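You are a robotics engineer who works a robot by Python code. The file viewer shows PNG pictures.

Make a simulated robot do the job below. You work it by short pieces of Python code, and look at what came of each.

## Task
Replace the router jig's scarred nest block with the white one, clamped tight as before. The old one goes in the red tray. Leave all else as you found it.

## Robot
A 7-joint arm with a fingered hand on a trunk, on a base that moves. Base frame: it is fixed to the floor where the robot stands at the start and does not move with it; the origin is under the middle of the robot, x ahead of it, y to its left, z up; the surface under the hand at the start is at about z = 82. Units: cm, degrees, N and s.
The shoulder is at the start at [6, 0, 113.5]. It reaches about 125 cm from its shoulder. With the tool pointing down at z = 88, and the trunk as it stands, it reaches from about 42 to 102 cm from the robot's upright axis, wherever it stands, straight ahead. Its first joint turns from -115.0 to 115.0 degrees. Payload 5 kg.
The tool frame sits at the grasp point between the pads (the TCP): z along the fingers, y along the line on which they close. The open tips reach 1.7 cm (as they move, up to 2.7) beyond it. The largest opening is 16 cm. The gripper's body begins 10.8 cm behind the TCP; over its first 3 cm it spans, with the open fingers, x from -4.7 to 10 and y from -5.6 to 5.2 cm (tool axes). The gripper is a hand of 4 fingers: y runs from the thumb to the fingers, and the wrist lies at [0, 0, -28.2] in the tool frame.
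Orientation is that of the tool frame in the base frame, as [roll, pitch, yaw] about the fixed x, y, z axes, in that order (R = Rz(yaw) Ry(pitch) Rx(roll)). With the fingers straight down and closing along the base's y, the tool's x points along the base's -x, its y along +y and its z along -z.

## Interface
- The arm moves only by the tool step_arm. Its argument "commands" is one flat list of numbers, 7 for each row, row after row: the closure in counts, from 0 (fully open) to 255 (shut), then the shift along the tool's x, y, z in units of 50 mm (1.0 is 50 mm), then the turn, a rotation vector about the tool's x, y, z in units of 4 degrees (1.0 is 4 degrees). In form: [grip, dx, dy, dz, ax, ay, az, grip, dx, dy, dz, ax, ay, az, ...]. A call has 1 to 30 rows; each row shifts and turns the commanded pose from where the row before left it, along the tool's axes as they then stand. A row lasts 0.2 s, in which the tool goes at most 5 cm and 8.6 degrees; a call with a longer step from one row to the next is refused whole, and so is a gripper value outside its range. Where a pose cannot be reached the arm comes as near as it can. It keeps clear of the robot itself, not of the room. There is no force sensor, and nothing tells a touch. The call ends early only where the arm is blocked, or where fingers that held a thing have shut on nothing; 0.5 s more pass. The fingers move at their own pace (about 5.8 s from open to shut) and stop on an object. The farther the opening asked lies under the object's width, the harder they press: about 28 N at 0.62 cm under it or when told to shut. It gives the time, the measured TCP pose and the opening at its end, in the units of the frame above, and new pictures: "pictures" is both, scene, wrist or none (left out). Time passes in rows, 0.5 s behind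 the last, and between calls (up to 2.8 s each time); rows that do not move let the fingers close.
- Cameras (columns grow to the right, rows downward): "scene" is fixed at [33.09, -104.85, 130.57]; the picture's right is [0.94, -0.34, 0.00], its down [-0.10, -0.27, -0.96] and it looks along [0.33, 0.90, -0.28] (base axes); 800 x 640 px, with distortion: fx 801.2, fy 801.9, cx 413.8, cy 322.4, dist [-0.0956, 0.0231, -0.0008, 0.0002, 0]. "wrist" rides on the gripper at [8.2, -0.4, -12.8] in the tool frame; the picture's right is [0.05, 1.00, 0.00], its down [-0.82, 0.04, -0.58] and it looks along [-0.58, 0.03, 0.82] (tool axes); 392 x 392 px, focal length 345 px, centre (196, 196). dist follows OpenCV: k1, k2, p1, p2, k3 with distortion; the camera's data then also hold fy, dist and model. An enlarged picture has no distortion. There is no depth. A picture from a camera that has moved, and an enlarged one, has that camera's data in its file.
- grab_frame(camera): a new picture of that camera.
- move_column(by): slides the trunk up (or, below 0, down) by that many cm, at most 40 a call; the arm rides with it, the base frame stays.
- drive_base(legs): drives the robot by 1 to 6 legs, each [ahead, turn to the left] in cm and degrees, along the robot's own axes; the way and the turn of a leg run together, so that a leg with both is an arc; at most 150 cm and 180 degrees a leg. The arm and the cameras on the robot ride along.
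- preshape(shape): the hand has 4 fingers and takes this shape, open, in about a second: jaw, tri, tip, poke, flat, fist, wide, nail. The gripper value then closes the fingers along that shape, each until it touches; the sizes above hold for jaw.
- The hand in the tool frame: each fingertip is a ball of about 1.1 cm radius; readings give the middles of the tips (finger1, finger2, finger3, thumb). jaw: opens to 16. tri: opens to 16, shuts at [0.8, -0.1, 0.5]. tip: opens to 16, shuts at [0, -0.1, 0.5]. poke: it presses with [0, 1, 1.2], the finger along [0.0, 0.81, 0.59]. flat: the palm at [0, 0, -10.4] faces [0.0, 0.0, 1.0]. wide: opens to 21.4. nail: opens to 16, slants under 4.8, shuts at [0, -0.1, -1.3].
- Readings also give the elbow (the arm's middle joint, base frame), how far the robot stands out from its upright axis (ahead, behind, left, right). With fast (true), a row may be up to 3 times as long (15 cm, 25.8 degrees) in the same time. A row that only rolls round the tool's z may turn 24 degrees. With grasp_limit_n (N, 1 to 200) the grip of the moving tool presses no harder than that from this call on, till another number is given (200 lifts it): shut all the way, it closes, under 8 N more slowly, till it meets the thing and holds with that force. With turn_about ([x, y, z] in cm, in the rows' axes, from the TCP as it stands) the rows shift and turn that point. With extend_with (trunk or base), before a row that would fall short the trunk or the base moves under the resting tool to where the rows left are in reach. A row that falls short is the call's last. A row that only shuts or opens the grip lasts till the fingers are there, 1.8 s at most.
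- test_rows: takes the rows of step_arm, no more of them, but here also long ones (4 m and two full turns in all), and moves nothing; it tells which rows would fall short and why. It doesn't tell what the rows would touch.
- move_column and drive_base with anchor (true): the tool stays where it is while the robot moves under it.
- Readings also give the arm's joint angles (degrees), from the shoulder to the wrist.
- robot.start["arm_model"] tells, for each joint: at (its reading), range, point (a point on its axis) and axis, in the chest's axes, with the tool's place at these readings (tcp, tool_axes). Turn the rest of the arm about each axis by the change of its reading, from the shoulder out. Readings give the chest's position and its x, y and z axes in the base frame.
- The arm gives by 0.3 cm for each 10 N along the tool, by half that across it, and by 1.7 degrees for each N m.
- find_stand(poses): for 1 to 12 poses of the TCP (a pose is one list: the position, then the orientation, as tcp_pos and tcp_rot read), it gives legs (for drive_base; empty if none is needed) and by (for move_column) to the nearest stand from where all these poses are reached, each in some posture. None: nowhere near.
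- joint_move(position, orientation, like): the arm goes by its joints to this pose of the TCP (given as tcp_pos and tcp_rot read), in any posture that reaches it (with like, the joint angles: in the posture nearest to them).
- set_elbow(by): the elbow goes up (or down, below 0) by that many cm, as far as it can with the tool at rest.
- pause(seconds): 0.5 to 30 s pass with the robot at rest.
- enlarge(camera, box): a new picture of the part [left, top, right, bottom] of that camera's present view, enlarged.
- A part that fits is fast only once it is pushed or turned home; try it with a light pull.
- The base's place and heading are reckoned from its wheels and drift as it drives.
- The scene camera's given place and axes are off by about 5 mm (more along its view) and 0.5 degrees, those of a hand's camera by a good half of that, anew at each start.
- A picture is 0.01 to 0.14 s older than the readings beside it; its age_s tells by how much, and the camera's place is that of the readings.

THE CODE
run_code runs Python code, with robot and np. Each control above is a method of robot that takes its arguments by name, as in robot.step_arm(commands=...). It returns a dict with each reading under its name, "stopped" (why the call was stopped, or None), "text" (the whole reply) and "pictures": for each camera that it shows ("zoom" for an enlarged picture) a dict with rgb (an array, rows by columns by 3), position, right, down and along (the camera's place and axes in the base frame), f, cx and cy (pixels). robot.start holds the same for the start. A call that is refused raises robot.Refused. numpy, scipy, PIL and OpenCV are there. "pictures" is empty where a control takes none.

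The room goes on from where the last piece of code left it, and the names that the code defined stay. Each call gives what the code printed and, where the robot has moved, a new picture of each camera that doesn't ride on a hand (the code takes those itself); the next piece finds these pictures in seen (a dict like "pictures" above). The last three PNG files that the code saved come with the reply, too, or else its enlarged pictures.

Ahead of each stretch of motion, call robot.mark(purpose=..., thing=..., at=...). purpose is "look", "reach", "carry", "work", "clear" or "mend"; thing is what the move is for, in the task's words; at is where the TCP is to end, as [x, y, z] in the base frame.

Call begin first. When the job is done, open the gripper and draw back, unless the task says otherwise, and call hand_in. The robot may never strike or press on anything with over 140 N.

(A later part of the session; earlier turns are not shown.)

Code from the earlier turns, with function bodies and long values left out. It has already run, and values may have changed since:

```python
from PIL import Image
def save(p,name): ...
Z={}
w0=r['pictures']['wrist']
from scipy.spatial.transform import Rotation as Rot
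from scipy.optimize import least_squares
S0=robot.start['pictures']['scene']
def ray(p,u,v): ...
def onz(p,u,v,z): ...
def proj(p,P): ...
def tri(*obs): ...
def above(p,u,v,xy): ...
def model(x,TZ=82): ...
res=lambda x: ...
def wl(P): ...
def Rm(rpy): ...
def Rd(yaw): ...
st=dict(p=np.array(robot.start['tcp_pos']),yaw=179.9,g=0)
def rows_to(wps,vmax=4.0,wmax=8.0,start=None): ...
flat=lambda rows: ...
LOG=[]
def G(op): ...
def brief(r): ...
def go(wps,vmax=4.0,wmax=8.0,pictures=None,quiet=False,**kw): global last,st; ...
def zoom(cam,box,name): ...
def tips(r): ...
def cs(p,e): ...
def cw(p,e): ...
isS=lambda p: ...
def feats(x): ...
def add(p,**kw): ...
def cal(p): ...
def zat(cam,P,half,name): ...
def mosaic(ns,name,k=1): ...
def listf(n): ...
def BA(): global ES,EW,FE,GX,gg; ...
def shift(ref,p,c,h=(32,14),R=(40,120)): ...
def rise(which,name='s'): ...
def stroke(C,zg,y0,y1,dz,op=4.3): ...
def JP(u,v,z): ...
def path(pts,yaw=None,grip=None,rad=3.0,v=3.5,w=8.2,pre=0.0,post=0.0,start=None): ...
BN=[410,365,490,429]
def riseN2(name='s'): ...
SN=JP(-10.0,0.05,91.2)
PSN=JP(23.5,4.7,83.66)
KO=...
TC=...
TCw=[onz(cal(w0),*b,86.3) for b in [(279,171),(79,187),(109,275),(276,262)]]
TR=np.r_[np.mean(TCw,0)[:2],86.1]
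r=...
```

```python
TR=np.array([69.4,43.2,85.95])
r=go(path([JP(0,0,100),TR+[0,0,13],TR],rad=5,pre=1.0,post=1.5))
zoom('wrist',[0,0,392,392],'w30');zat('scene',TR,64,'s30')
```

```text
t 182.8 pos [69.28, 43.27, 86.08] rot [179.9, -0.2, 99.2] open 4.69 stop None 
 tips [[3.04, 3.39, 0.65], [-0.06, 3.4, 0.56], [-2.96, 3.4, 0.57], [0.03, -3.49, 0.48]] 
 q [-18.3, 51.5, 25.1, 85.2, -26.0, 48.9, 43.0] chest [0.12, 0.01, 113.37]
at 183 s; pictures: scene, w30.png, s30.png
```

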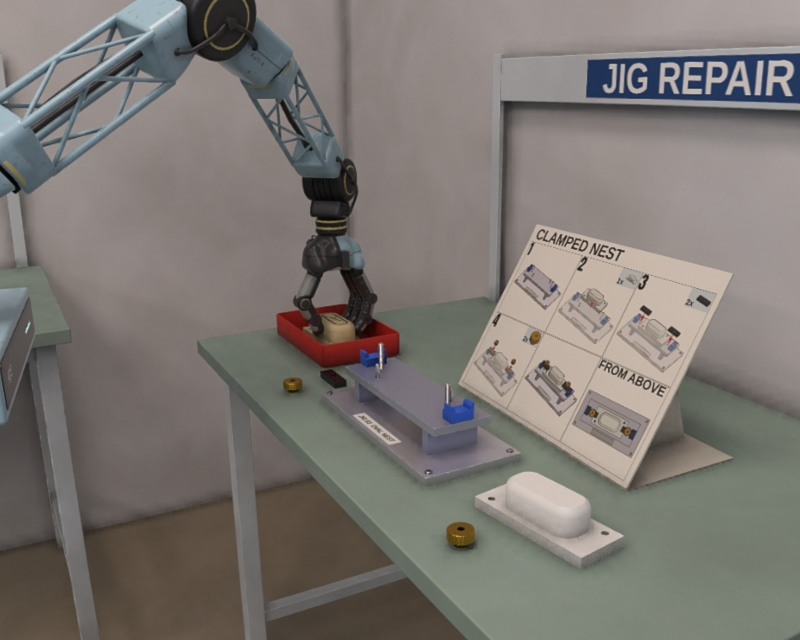

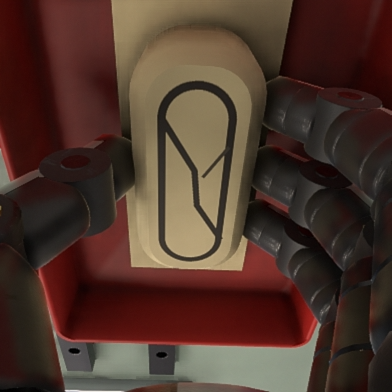

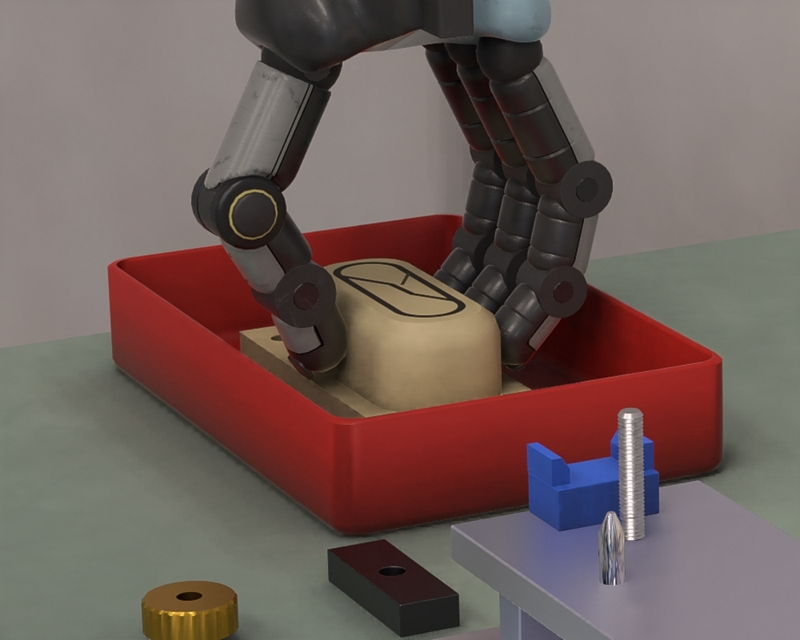

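```python
add(Z['w22w'],wholeF=(115.5,80),w0FL=(80,24),w1FL=(76,48),w0FR=(269,10,2),w1FR=(271,35),w1NR=(294,310),w1NL=(145,319,2))
add(Z['w22'],pinN=(314,60,2),holeN=(310,49,2),k1NL=(48,112),k1NR=(352,127))
BA()
zat('scene',JP(0,0,90),56,'bare')
robot.mark(purpose='clear',thing='scarred nest block',at=list(TR+[0,0,4]))
r=go([(None,None,G(7.0),1),(TR+[0,0,4],None,None,2)],quiet=True)
KW=np.array([gg['wx'],gg['wy'],gg['tz']+3.6])
robot.mark(purpose='reach',thing='white nest block',at=list(KW))
r=go(path([TR+[0,0,12.5],np.r_[KW[:2],98.5],KW+[0,0,4]],yaw=90+gg['wth'],grip=G(7.3),rad=8,v=4.6))
zoom('wrist',[0,0,392,392],'w31');listf('w31');zat('scene',KW,72,'s31')
```

```text
ES [0.09 1.35 0.23 0.09 0.34 0.05] EW [ 0.1   0.39 -0.06  0.07  0.06 -0.13] [0.22 0.22 0.16 0.05 0.08 0.1  0.04 0.05 0.06 0.09 0.1  0.11]
{'cx': (69.94, 0.02), 'cy': (0.02, 0.02), 'th': (9.23, 0.09), 'bl': (16.97, 0.04), 'bw': (7.46, 0.02), 'bh': (1.11, 0.03), 'pl': (13.95, 0.03), 'pw': (4.45, 0.02), 'pz': (88.3, 0.05), 'pt': (1.15, 0.05), 'kl': (8.48, 0.02), 'kw': (3.48, 0.01), 'kh': (1.36, 0.01), 'su': (10.01, 0.02), 'nz': (92.76, 0.05), 'sl': (3.17, 0.01), 'sw': (1.07, 0.01), 'sh': (1.2, 0.02), 'pu': (6.8, 0.02), 'pv': (2.3, 0.01), 'pinz': (90.49, 0.05), 'hu0': (11.59, 0.05), 'hu1': (13.79, 0.04), 'hw': (1.75, 0.02), 'tz': (82.11, 0.06), 'wx': (74.94, 0.06), 'wy': (-31.82, 0.08), 'wth': (17.28, 0.13)}
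rms 0.5644729458308559 [('tip5', array([ 2.38, -0.55]))]
[[ 0.02 -0.    0.02 -0.01  0.03  0.01]
 [ 0.01 -0.01  0.01  0.02 -0.01  0.04]
 [-0.02  0.01 -0.01 -0.01 -0.04 -0.01]
 [-0.03 -0.02 -0.    0.05 -0.02 -0.04]
 [-0.03  0.03 -0.01 -0.04 -0.04 -0.01]
 [ 0.04  0.   -0.01  0.    0.07 -0.01]]
nuts [68.33  9.9  92.76] [71.54 -9.86 92.76]
t 190.3 pos [74.73, -31.81, 89.73] rot [179.9, -0.1, 107.2] open 7.25 stop None 
 tips [[2.95, 4.66, 0.6], [-0.03, 4.66, 0.65], [-3.02, 4.68, 0.57], [0.05, -4.88, 0.41]] 
 q [41.7, 48.3, 26.0, 86.3, -24.5, 51.1, -24.9] chest [0.1, -0.02, 113.35]
w31 {'wholeN': (226, 210), 'w0NL': (146, 213), 'w1NL': (144, 225), 'w0NR': (237, 217), 'w1NR': (239, 229)}
at 190 s; pictures: scene, bare.png, w31.png, s31.png
```

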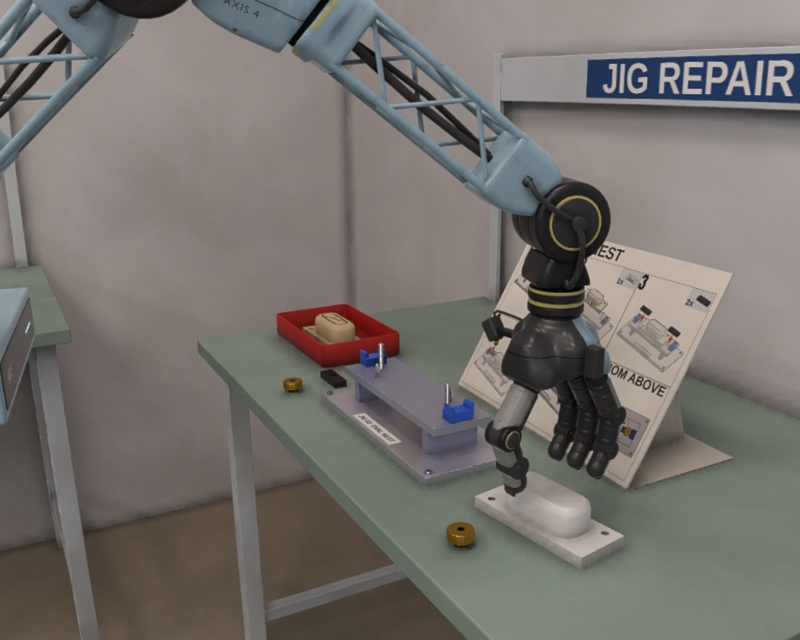

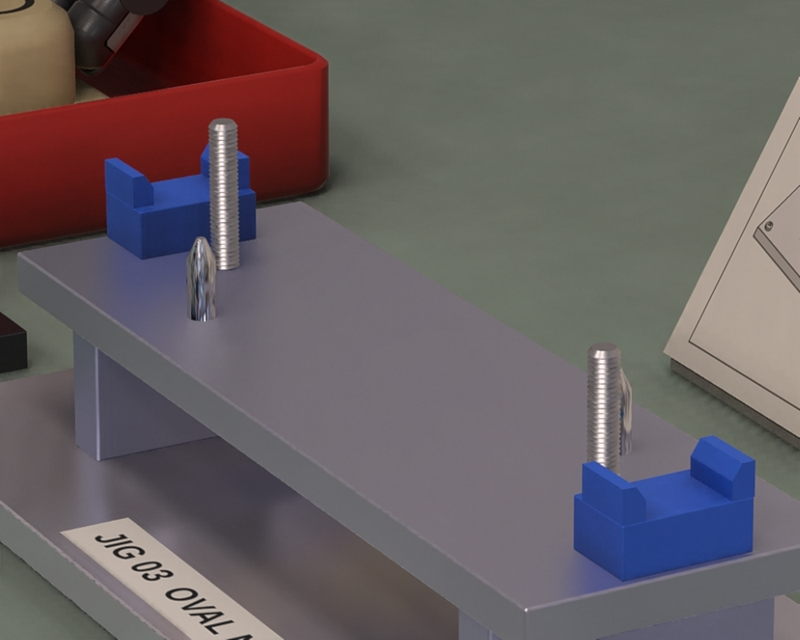

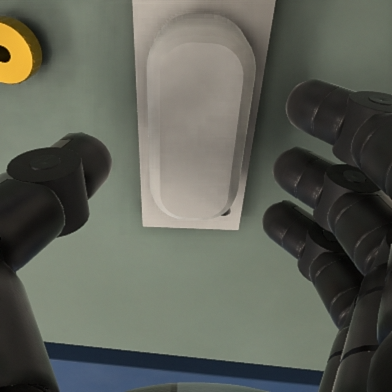

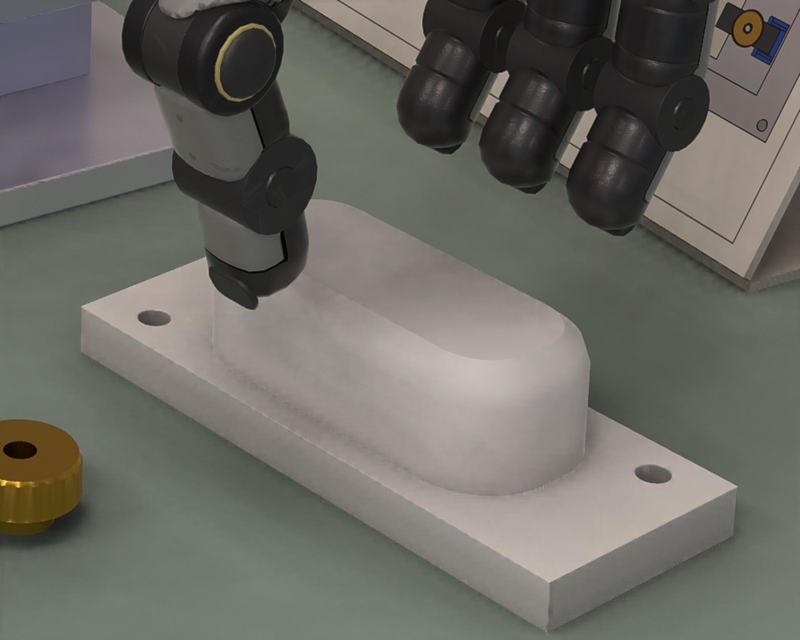

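```python
r=go([(KW+[0.03,-0.05,0],None,None,3),(None,None,255,2)])
zoom('wrist',[0,0,392,392],'w32')
if 4.4<r['opening']<5.6:
    robot.mark(purpose='carry',thing='white nest block',at=list(KO))
    r=go(path([np.r_[KW[:2],99.5],JP(0,0,99.5),KO+[0,0,3.2]],yaw=99.2,rad=3.5,pre=1.0,post=1.5))
    zoom('wrist',[0,0,392,392],'w33');mosaic(['w29','w33'],'m',2);zat('scene',JP(0,0,92),56,'s33')
    print([Z[n]['cx'] for n in('s29','s33')],[Z[n]['cy'] for n in('s29','s33')])
    Image.fromarray(((Z['s29']['rgb'].astype(int)+Z['s33']['rgb'])//2).astype(np.uint8)).save('blend.png')
```

```text
t 193.0 pos [74.72, -31.99, 85.67] rot [179.8, -0.1, 107.2] open 4.8 stop None 
 tips [[3.04, 3.54, 0.6], [0.07, 3.59, 0.59], [-3.03, 3.55, 0.63], [0.04, -3.33, 0.3]] 
 q [41.0, 50.9, 24.5, 86.9, -25.5, 47.7, -24.4] chest [0.12, -0.04, 113.35]
t 197.5 pos [69.94, -0.13, 95.14] rot [-179.9, 0.0, 99.0] open 4.77 stop None 
 tips [[3.04, 3.54, 0.6], [0.07, 3.59, 0.59], [-3.03, 3.55, 0.63], [0.04, -3.33, 0.3]] 
 q [21.7, 33.9, 28.2, 106.1, -21.6, 45.5, 8.8] chest [0.12, -0.01, 113.42]
[410.3, 410.3] [76.6, 76.6]
at 197 s; pictures: scene, m.png, s33.png, blend.png
```

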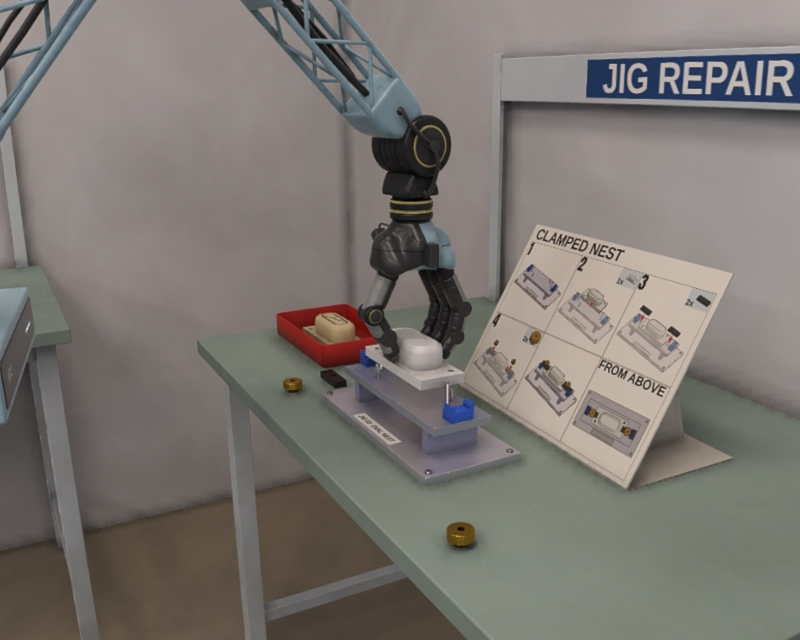

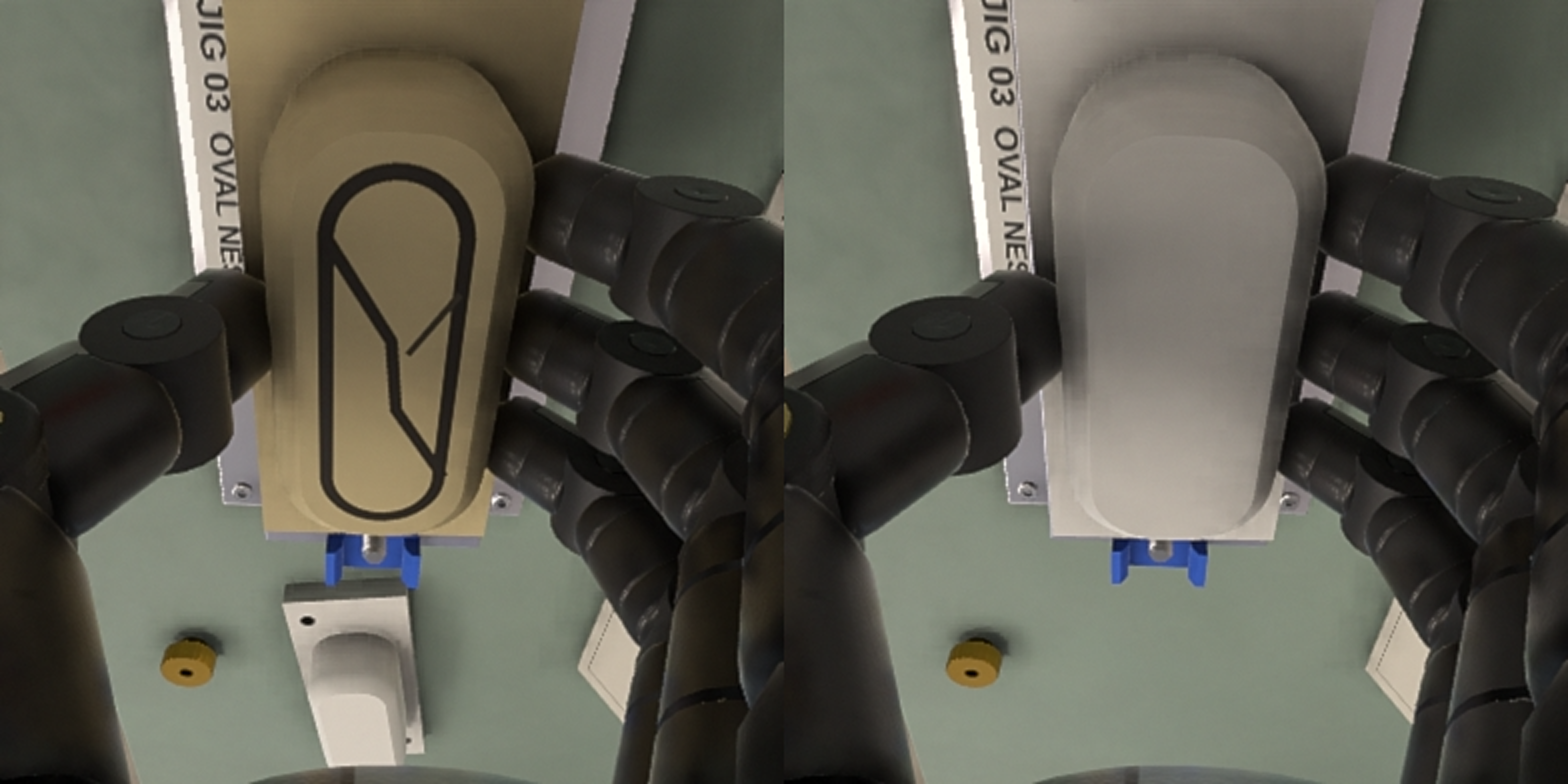

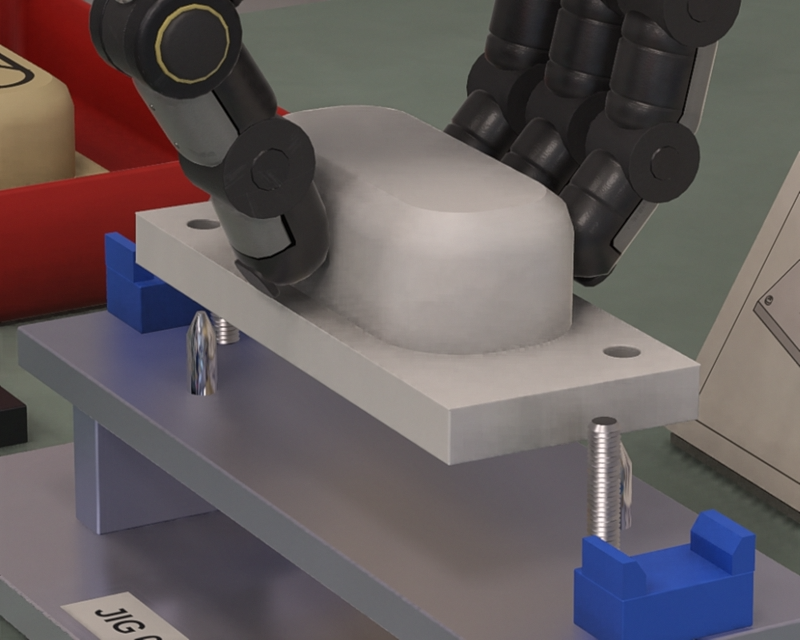

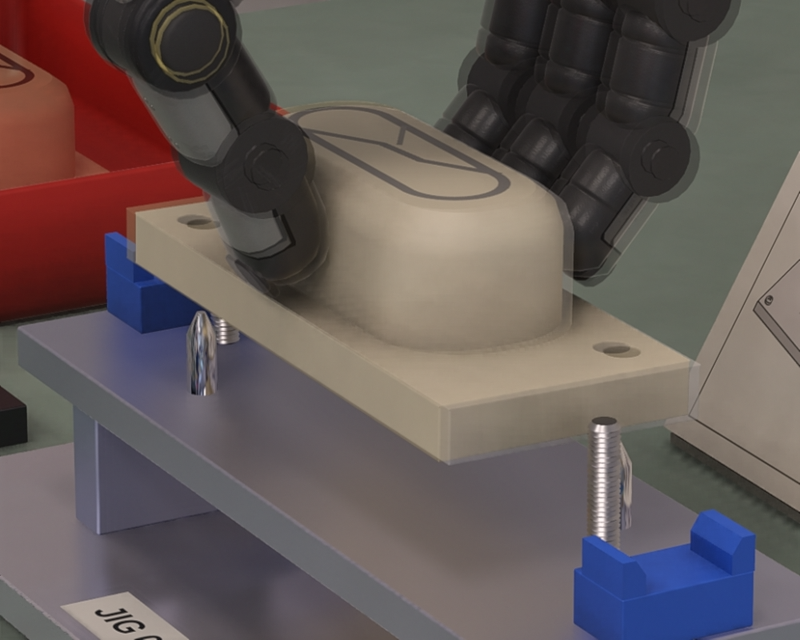

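```python
zoom('wrist',[110,190,270,350],'w33z');listf('w33z')
def fitpose(obs,x0):
    def res(x):
        t=np.radians(gg['th']+x[3]);U=np.array([-np.sin(t),np.cos(t),0]);V=np.array([np.cos(t),np.sin(t),0]);C=JP(*x[:3])
        return np.concatenate([(proj(cal(p),C+l[0]*U+l[1]*V+[0,0,l[2]])[0]-uv)/sg for p,l,uv,sg in obs])
    s=least_squares(res,x0);print('u,v,z,dyaw',s.x,'res',s.fun);return s.x
kl,kw,kh,pu,pv=[gg[k] for k in('kl','kw','kh','pu','pv')]
p=Z['s33'];w=Z['w33']
x=fitpose([(p,(pu,-pv,kh),(203,224),1),(p,(-pu,pv,kh),(622,352),1),(p,(kl,-kw,kh),(136,212),1),(p,(-kl,-kw,kh),(450,409),1),(p,(-kl,kw,kh),(699,364),1),(p,(-kl,-kw,0),(450,464),1),(w,(-kl,-kw,kh),(133.5,268),.7),(w,(-kl,kw,kh),(244.5,270.5),.7)],[0,0,91.5,0])
p=Z['s27']
x=fitpose([(p,(kl,-kw,kh),(136,329),1),(p,(-kl,-kw,kh),(446,538),1),(p,(-kl,kw,kh),(693,484),1),(p,(-kl,-kw,0),(446,590),1),(Z['w28'],(-kl,-kw,kh),(132,266.5),.7),(Z['w28'],(-kl,kw,kh),(243,269.5),.7)],[0,0,88.3,0])
```

```text
w33z {'wholeF': (109, 294), 'w0FL': (81, 249), 'w1FL': (77, 273), 'w0FR': (229, 240), 'w1FR': (229, 264), 'nutN': (189, 223), 'pinN': (281, 81), 'holeN': (279, 62), 'b0NL': (10, 131), 'b1NL': (5, 150), 'p1NL': (56, 195), 'p0NL': (61, 170), 'k0NL': (79, 70), 'k1NL': (73, 100), 'si1NL': (155, 86), 'si0NL': (157, 58), 'so1NL': (152, 243), 'ho0NL': (136, 194), 'hi0NL': (136, 147), 'ho1NL': (133, 226), 'b0NR': (365, 144), 'b1NR': (369, 163), 'p1NR': (319, 204), 'p0NR': (315, 179), 'k0NR': (309, 79), 'k1NR': (313, 109), 'si1NR': (235, 89), 'si0NR': (234, 61), 'so1NR': (222, 246), 'ho0NR': (240, 198), 'hi0NR': (245, 151), 'ho1NR': (241, 230)}
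u,v,z,dyaw [-0.17  0.05 91.57 -0.12] res [ 1.1   1.63  0.05 -4.07  0.32  3.4  -0.71  1.72  0.88 -3.84 -0.5   0.94
  0.01 -1.59 -1.85  0.67]
u,v,z,dyaw [-0.09 -0.02 88.36 -0.16] res [-0.47 -0.12 -0.85 -0.43  0.88 -0.16 -0.62  0.87  2.08 -0.39 -0.32  1.18]
at 197 s; pictures: w33z.png
```

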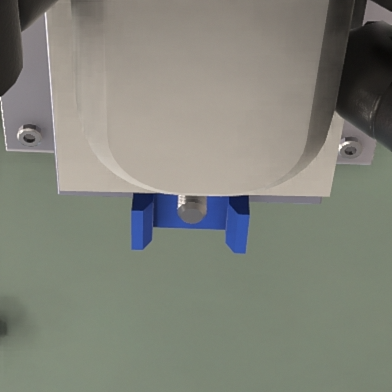

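```python
r=go([(JP(0.12,-0.07,94.4),99.3,None,1),(JP(0.12,-0.07,91.72),None,None,6)])
zoom('wrist',[0,0,392,392],'w34');zat('scene',JP(0,0,92),56,'s34');zoom('scene',BN,'s34n')
Image.fromarray(((Z['s28']['rgb'].astype(int)+Z['s34']['rgb'])//2).astype(np.uint8)).save('blend.png')
```

```text
t 199.1 pos [69.79, 0.04, 91.85] rot [-180.0, 0.1, 99.0] open 4.77 stop None 
 tips [[2.92, 3.48, 0.62], [0.07, 3.48, 0.65], [-2.92, 3.46, 0.53], [-0.03, -3.47, 0.36]] 
 q [20.2, 36.2, 26.5, 106.9, -23.2, 42.2, 10.2] chest [0.13, -0.03, 113.43]
at 199 s; pictures: scene, s34.png, s34n.png, blend.png
```

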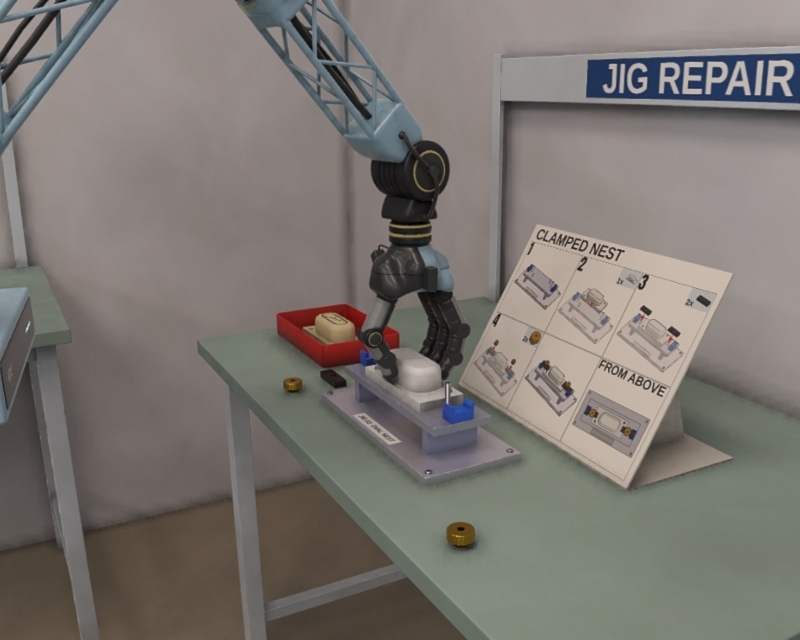

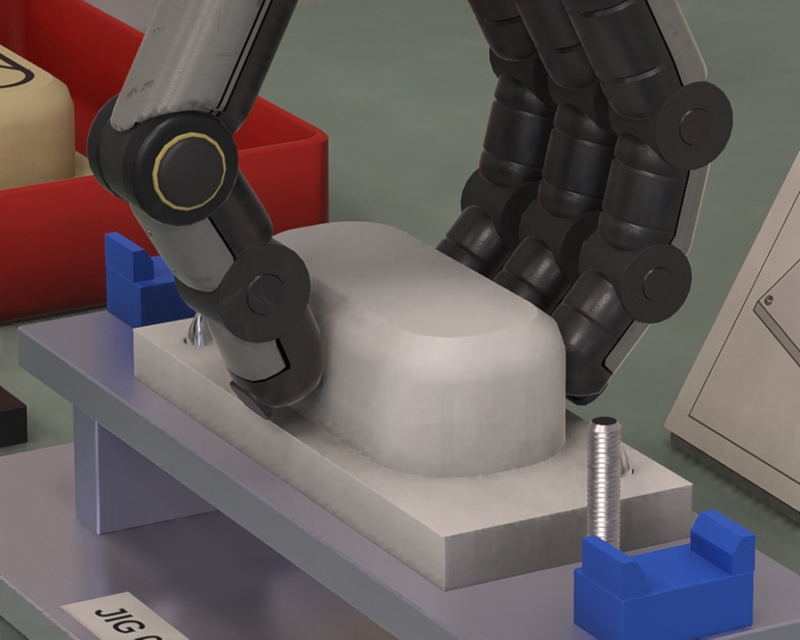

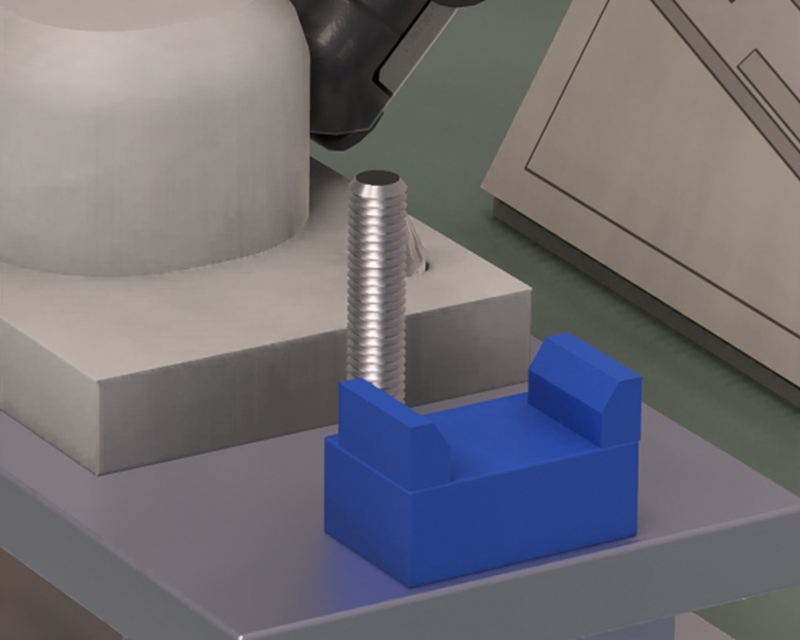

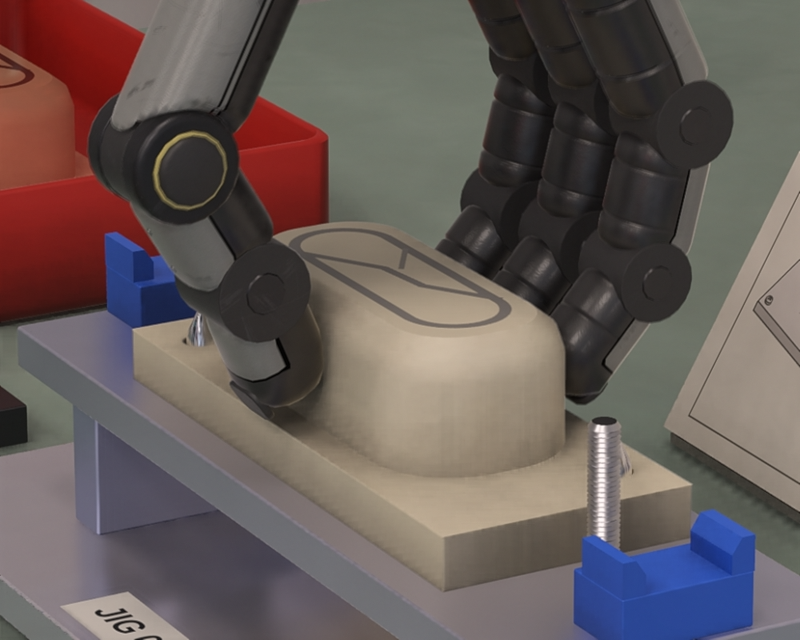

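```python
def toJ(P):
    t=np.radians(gg['th']);d=np.array(P[:2])-[gg['cx'],gg['cy']];return np.array([-d[0]*np.sin(t)+d[1]*np.cos(t),d[0]*np.cos(t)+d[1]*np.sin(t),P[2]])
sl,sw,sh=gg['sl'],gg['sw'],gg['sh']
def strapobs(w,h,a,b,c,d): return [(w,(0,0,sh),h,1),(w,(sl,-sw,sh),a,1.5),(w,(sl,sw,sh),b,1.5),(w,(-sl,-sw,sh),c,1.5),(w,(-sl,sw,sh),d,1.5)]
xn=fitpose(strapobs(Z['w26'],(193,211),(147,64),(256,69),(142,326),(231,329)),[23.5,4.7,82.1,0])
xf=fitpose(strapobs(Z['w15'],(177.5,197),(131,45),(240,50),(128,315),(217,318)),[23.5,-2,82.1,0])
print(toJ(onz(cal(Z['w26']),193,211,83.31)),toJ(onz(cal(Z['w15']),177.5,197,83.31)),toJ(onz(cal(Z['s15']),372,343,83.31)))
robot.mark(purpose='clear',thing='white nest block',at=list(JP(0,0,96.5)))
r=go([(None,None,G(7.0),1),(JP(0.3,0,96.5),None,None,3)],quiet=True)
zat('scene',JP(0,0,92),56,'s35')
robot.mark(purpose='reach',thing='near clamp strap',at=list(PSN))
r=robot.preshape(shape='tip');st['g']=0
r=go(path([JP(23.5,4.7,97),PSN+[0,0,3.0]],yaw=99.2,grip=G(3.6),rad=8,v=2.1))
zat('wrist',PSN-[0,0,0.8],85,'w35')
```

```text
u,v,z,dyaw [23.34  4.66 82.06 -0.06] res [ 0.22 -0.26  0.14 -0.36 -0.47  0.28  0.41 -0.04 -0.38  0.57]
u,v,z,dyaw [23.61 -2.41 82.08 -0.13] res [ 0.62 -0.55 -0.74 -0.22  0.07  0.74 -0.18 -0.26 -0.01  0.52]
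[23.36  4.66 83.31] [23.62 -2.43 83.31] [23.5  -2.55 83.31]
t 206.8 pos [70.83, 23.82, 86.89] rot [-179.9, 0.0, 99.0] open 3.58 stop None 
 tips [[3.03, 12.24, -1.28], [0.01, 2.85, 0.6], [-2.96, 12.5, -1.5], [0.05, -3.11, 0.37]] 
 q [-2.6, 44.5, 24.5, 98.6, -25.4, 42.5, 30.9] chest [0.11, 0.0, 113.37]
at 207 s; pictures: scene, s35.png, w35.png
```

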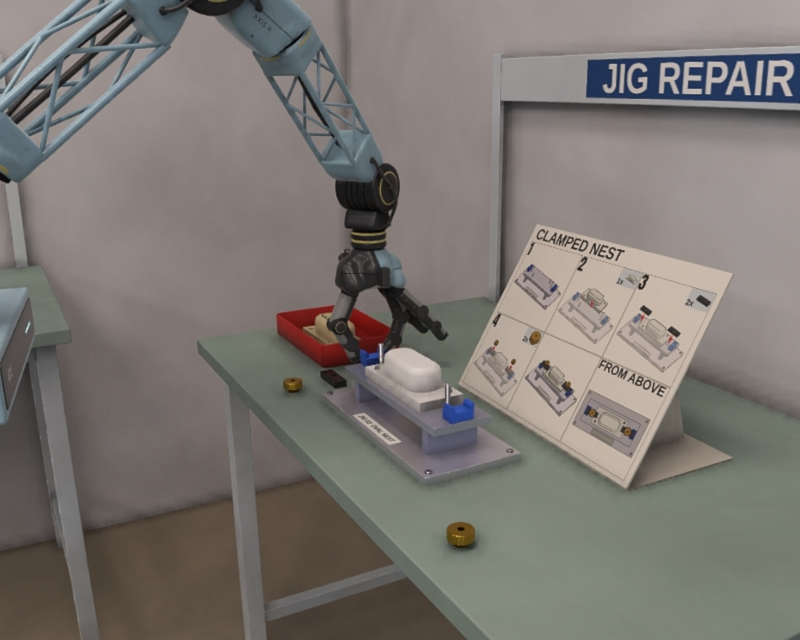

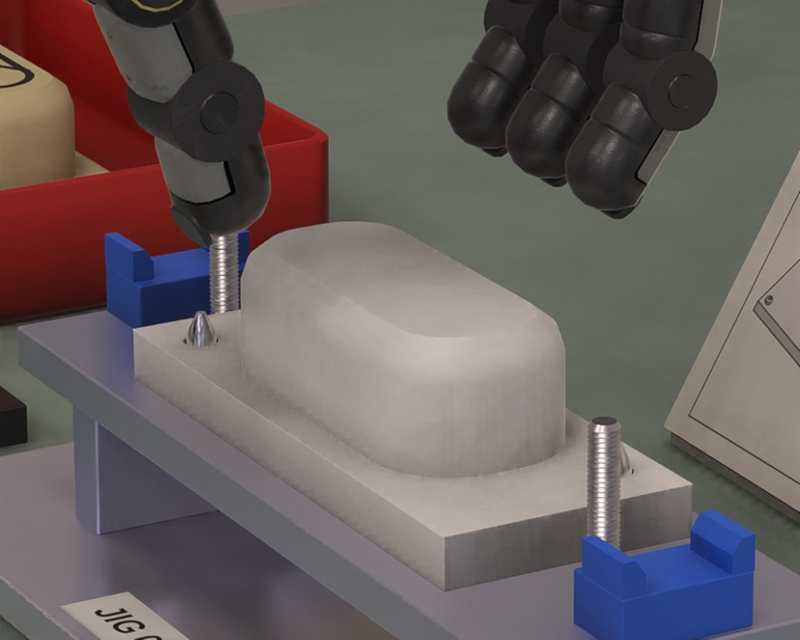

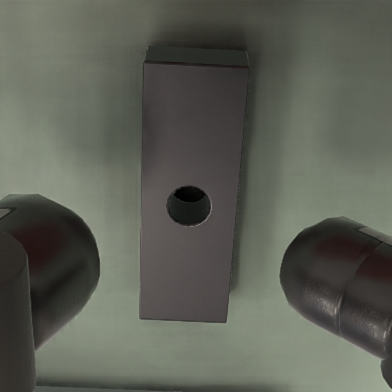

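```python
xn2=fitpose(strapobs(Z['w35'],(189,206),(144,61),(249,66),(139,319),(227,322)),[23.5,4.7,82.1,0]);print(toJ(r['tcp_pos']))
PS=JP(23.42,4.6,83.66)
r=go([(PS,None,None,3),(None,None,255,2)],grasp_limit_n=16)
zat('wrist',np.array(r['tcp_pos'])-[0,0,0.8],85,'w36')
if 1.5<r['opening']<2.3:
    robot.mark(purpose='carry',thing='near clamp strap',at=list(SN))
    r=go([(PS+[0,0,2.4],None,None,3)])
    zat('wrist',np.array(r['tcp_pos'])-[0,0,0.8],85,'w37');mosaic(['w24','w36','w37'],'m')
```

```text
u,v,z,dyaw [23.47  4.55 82.15 -0.16] res [ 0.11 -0.63 -0.19 -0.15 -0.04  0.38  0.73  0.08 -0.63  0.68]
[23.35  4.7  86.89]
t 209.7 pos [70.74, 23.98, 83.83] rot [-179.8, 0.0, 99.0] open 1.96 stop None 
 tips [[3.06, 10.32, 0.2], [-0.02, 1.74, 0.5], [-3.0, 10.66, -0.25], [-0.05, -2.13, 0.35]] 
 q [-2.9, 46.9, 24.0, 98.9, -27.3, 40.3, 32.3] chest [-0.02, -0.01, 113.65]
t 210.8 pos [70.83, 23.86, 86.11] rot [-180.0, 0.0, 99.0] open 1.22 stop None 
 tips [[2.9, 10.25, 0.2], [-0.02, 0.82, 0.27], [-2.96, 9.48, 0.41], [-0.04, -1.68, 0.29]] 
 q [-2.4, 45.1, 24.8, 98.8, -26.3, 41.9, 31.6] chest [0.01, -0.0, 113.65]
at 211 s; pictures: scene, w36.png, w37.png, m.png
```

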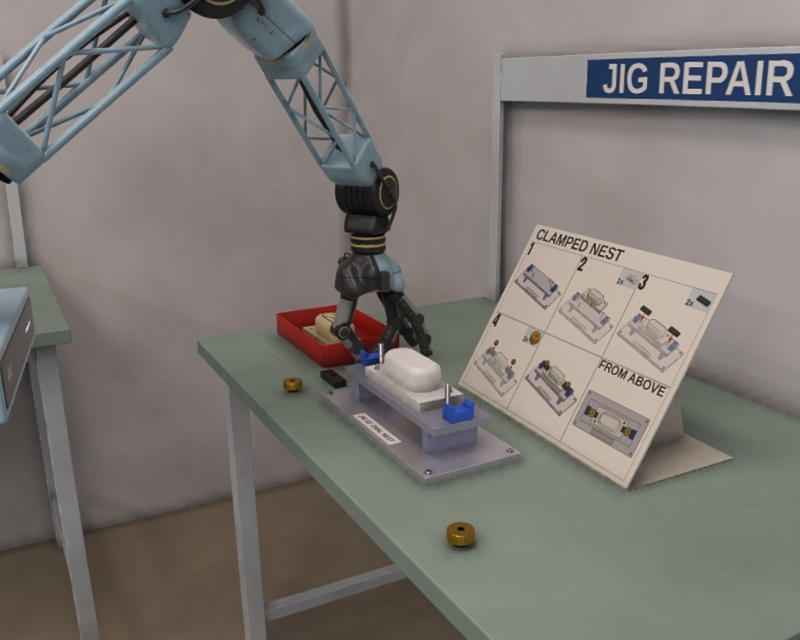

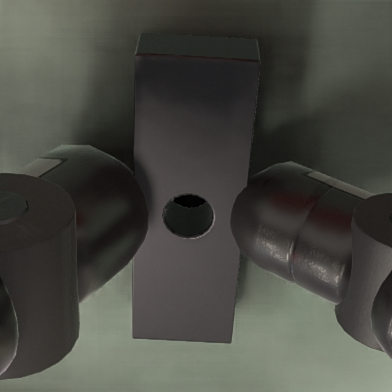

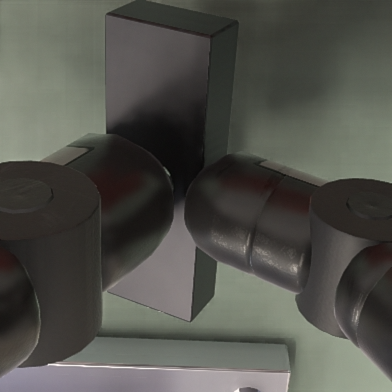

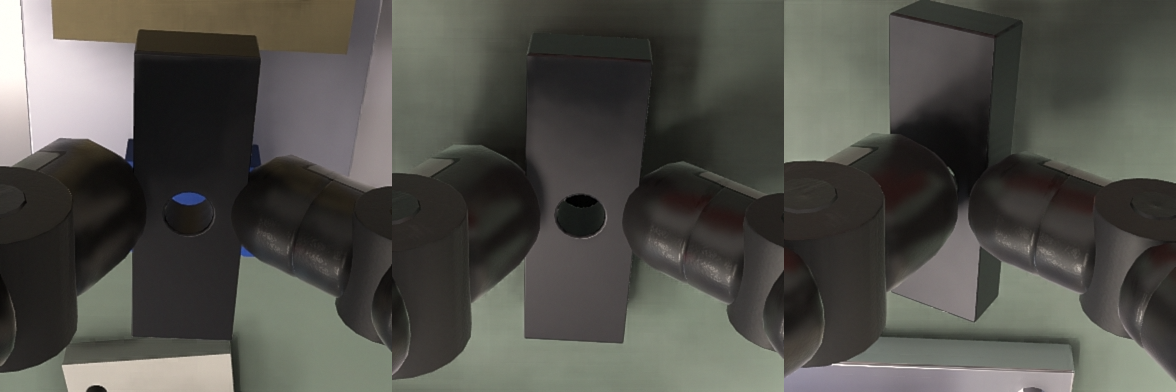

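```python
r=robot.grab_frame(camera='wrist');print(r['text'])
zoom('wrist',[0,0,392,392],'w38f');zat('wrist',PS,100,'w38');zat('scene',PS,40,'s38')
```

```text
taken
at 211 s; pictures: w38f.png, w38.png, s38.png
```

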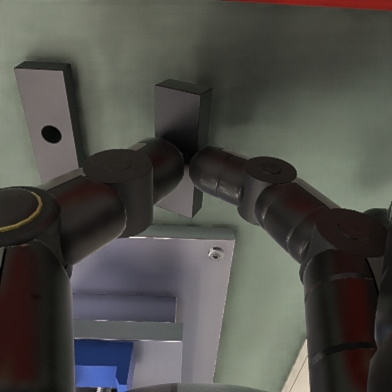

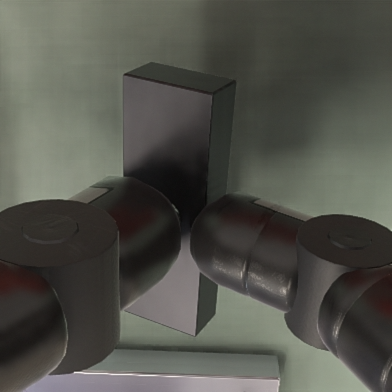

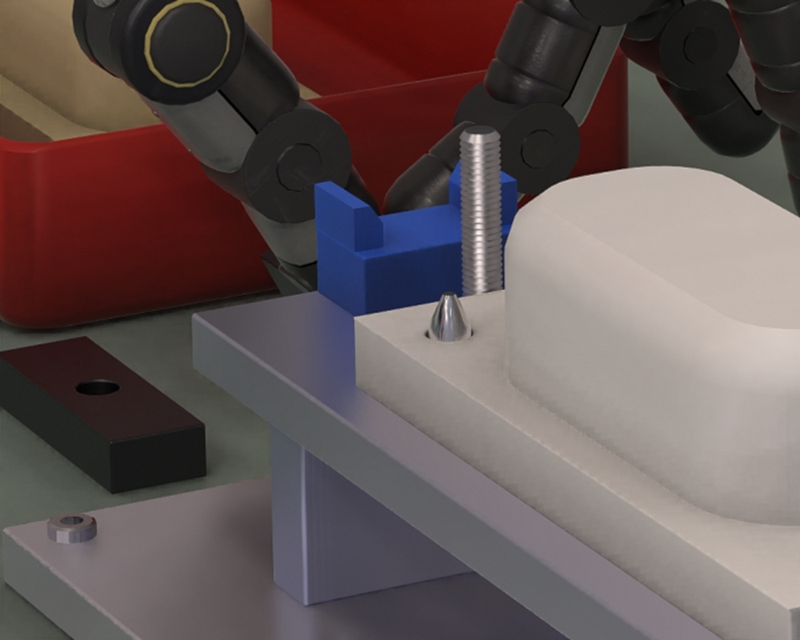

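```python
def fit6(obs,x0):
    def pose(x): return JP(*x[:3]),Rot.from_euler('z',gg['th']+90,degrees=True)*Rot.from_euler('xyz',x[3:],degrees=True)
    def res(x):
        C,R=pose(x);return np.concatenate([(proj(cal(p),C+R.apply([l[0],-l[1],l[2]]))[0]-uv)/sg for p,l,uv,sg in obs])
    s=least_squares(res,x0);print('u,v,z,roll,pitch,yaw',s.x,'rms',np.sqrt((s.fun**2).mean()).round(2));return pose(s.x)
w=Z['w38']
C,R=fit6([(w,(sl,-sw,0),(124,74),1),(w,(sl,sw,0),(212,95),1),(w,(-sl,sw,0),(196,336),1),(w,(sl,-sw,-sh),(153,62),1),(w,(sl,sw,-sh),(235,81),1),(w,(-sl,sw,-sh),(216,311),1)],[23.5,4.5,85,-30,0,0])
print([toJ(C+R.apply([a*sl,-b*sw,-c*sh])) for a in(1,-1) for b in(1,-1) for c in(0,1)]);print('tips',[toJ(t) for t in tips(LOG[-1])[[1,3]]])
def findr(t): return [r for r in LOG if abs(r['t']-t)<0.05][0]
for n,t,pts in [('w13',84.4,[(195,211),(141,46),(266,51),(138,336),(238,338)]),('w24',162.3,[(189,214),(135,52),(260,58),(132,336),(232,339)]),('w25',166.4,[(191.5,214),(137,52),(263,58),(134,337),(234,340)]),('w36',209.7,[(188.5,216),(135,55),(260,60),(132,339),(231,342)])]:
    rr=findr(t);x=fitpose(strapobs(Z[n],*pts),[*toJ(rr['tcp_pos'])[:2],rr['tcp_pos'][2]-1.6,0])
    print(n,'top centre in tool',Rm(rr['tcp_rot']).inv().apply(JP(x[0],x[1],x[2]+sh)-rr['tcp_pos']),rr['fingertips'][1],rr['fingertips'][3])
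```

```text
u,v,z,roll,pitch,yaw [ 23.47   3.81  84.92 -27.47   0.37  -0.53] rms 0.62
[array([26.63,  4.79, 85.4 ]), array([26.61,  5.34, 84.34]), array([26.64,  2.88, 84.41]), array([26.62,  3.44, 83.35]), array([20.29,  4.73, 85.44]), array([20.28,  5.28, 84.38]), array([20.31,  2.82, 84.45]), array([20.29,  3.38, 83.39])]
tips [array([23.37,  5.52, 85.84]), array([23.36,  3.02, 85.82])]
u,v,z,dyaw [ 9.96 -0.12 93.73  0.45] res [-0.01 -0.73 -0.41  0.03  0.25  0.48  0.33 -0.18 -0.1   0.76]
w13 top centre in tool [ 0.03 -0.03  0.17] [0.02, 2.06, 0.52] [0.03, -2.08, 0.45]
u,v,z,dyaw [-10.07  -0.23  93.73  -0.02] res [-0.02 -0.68  0.18 -0.01 -0.25  0.15  0.65  0.21 -0.53  0.75]
w24 top centre in tool [-0.1  -0.15  0.26] [-0.03, 1.77, 0.56] [0.03, -2.07, 0.28]
u,v,z,dyaw [23.23  4.54 82.26 -0.02] res [-0.19 -0.32  0.43 -0.27 -0.45  0.12  0.67 -0.04 -0.33  0.76]
w25 top centre in tool [-0.11 -0.08  0.31] [-0.03, 1.77, 0.56] [0.03, -2.07, 0.28]
u,v,z,dyaw [23.3   4.49 82.26 -0.13] res [ 0.14 -0.24  0.19 -0.58 -0.54  0.47  0.44 -0.13 -0.24  0.67]
w36 top centre in tool [-0.22 -0.14  0.38] [-0.02, 1.74, 0.5] [-0.05, -2.13, 0.35]
at 211 s; pictures: none, as the robot has not moved
```

```python
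robot.mark(purpose='mend',thing='near clamp strap',at=list(PS))
r=go([(PS+[0,0,1.2],None,None,3),(None,None,G(3.6),1)])
zat('wrist',PS-[0,0,0.6],85,'w39');print(toJ(r['tcp_pos']))
```

```text
t 212.2 pos [70.77, 23.88, 84.99] rot [-180.0, 0.0, 99.0] open 3.61 stop None 
 tips [[3.02, 12.51, -1.49], [0.08, 2.77, 0.67], [-2.94, 12.52, -1.39], [-0.02, -3.11, 0.32]] 
 q [-2.8, 45.9, 24.2, 99.0, -26.6, 40.9, 31.9] chest [-0.01, -0.0, 113.65]
[23.42  4.65 84.99]
at 212 s; pictures: scene, w39.png
```

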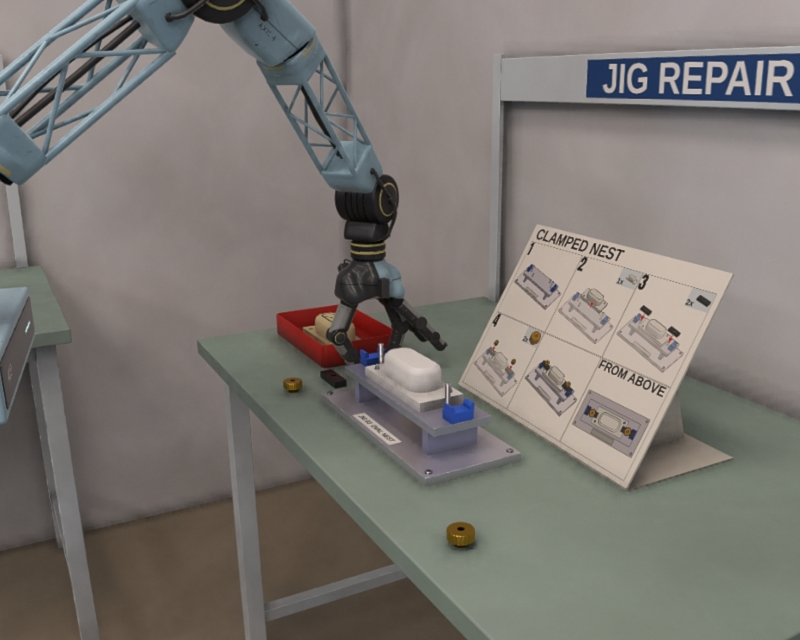

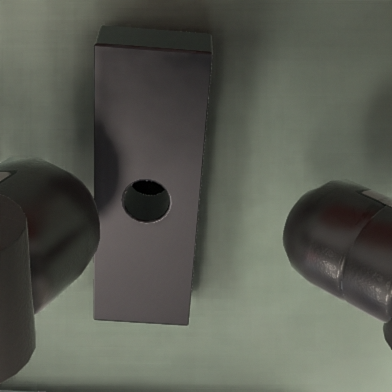

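```python
x=fitpose(strapobs(Z['w39'],(146.5,201),(95,44),(212,52),(93,320),(188,325)),[23.5,4.7,82.1,0])
c=toJ(onz(cal(Z['w39']),146.5,201,83.31));print(c)
PS=JP(c[0],c[1]+0.0,83.45)
r=go([(PS+[0,0,1.2],99.3+x[3],None,1),(PS,None,None,2),(None,None,255,2)],grasp_limit_n=6)
BW=[111,74,281,244]
zoom('wrist',BW,'w40');print(toJ(r['tcp_pos']),[(Z[n]['cx'],Z[n]['cy']) for n in('w24','w36','w40')]);mosaic(['w24','w36','w40'],'m')
```

```text
u,v,z,dyaw [23.42  3.58 82.13 -1.53] res [-0.02 -0.35  0.05 -0.39 -0.23  0.4   0.64 -0.03 -0.38  0.58]
[23.41  3.58 83.31]
t 215.4 pos [69.54, 23.71, 83.81] rot [-179.5, 0.0, 97.4] open 2.13 stop None 
 tips [[2.97, 10.84, -0.23], [0.02, 2.12, 0.48], [-3.0, 10.69, -0.11], [0.08, -2.05, 0.21]] 
 q [-3.3, 46.1, 23.3, 100.3, -26.4, 39.6, 33.5] chest [-0.06, -0.02, 113.65]
[23.45  3.41 83.81] [(196.0, 276.7), (196.0, 283.6), (196.0, 281.3)]
at 215 s; pictures: scene, w40.png, m.png
```

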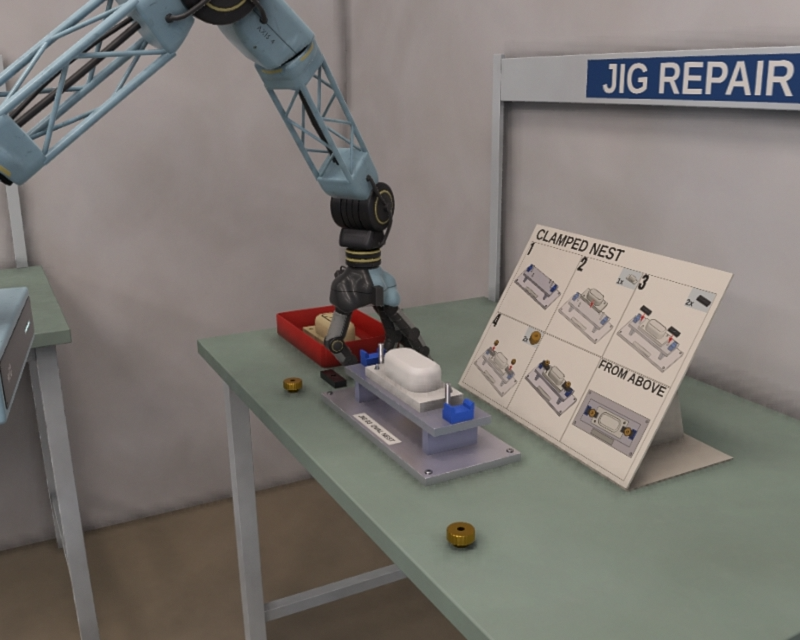

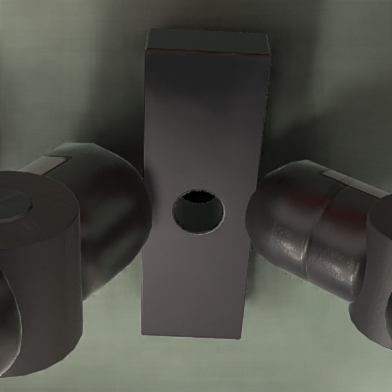

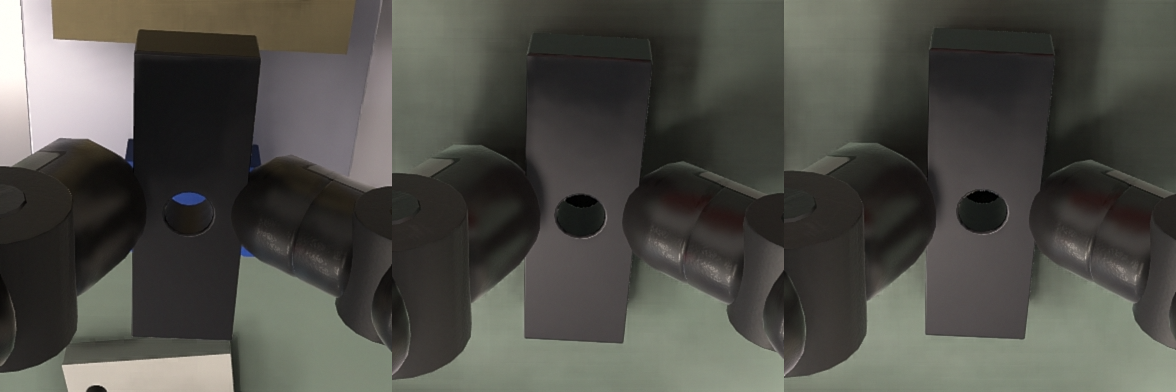

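```python
robot.mark(purpose='carry',thing='near clamp strap',at=list(SN))
r=go([(PS+[0,0,1.8],None,None,3)])
zoom('wrist',BW,'w41');mosaic(['w40','w41'],'m',2)
```

```text
t 216.4 pos [69.88, 23.74, 85.36] rot [180.0, 0.0, 97.5] open 2.09 stop None 
 tips [[3.03, 9.98, 0.41], [-0.01, 1.98, 0.58], [-3.03, 9.42, 0.41], [0.02, -2.01, 0.33]] 
 q [-3.1, 44.6, 23.6, 100.7, -25.9, 40.1, 33.2] chest [-0.03, -0.01, 113.65]
at 216 s; pictures: scene, w41.png, m.png
```

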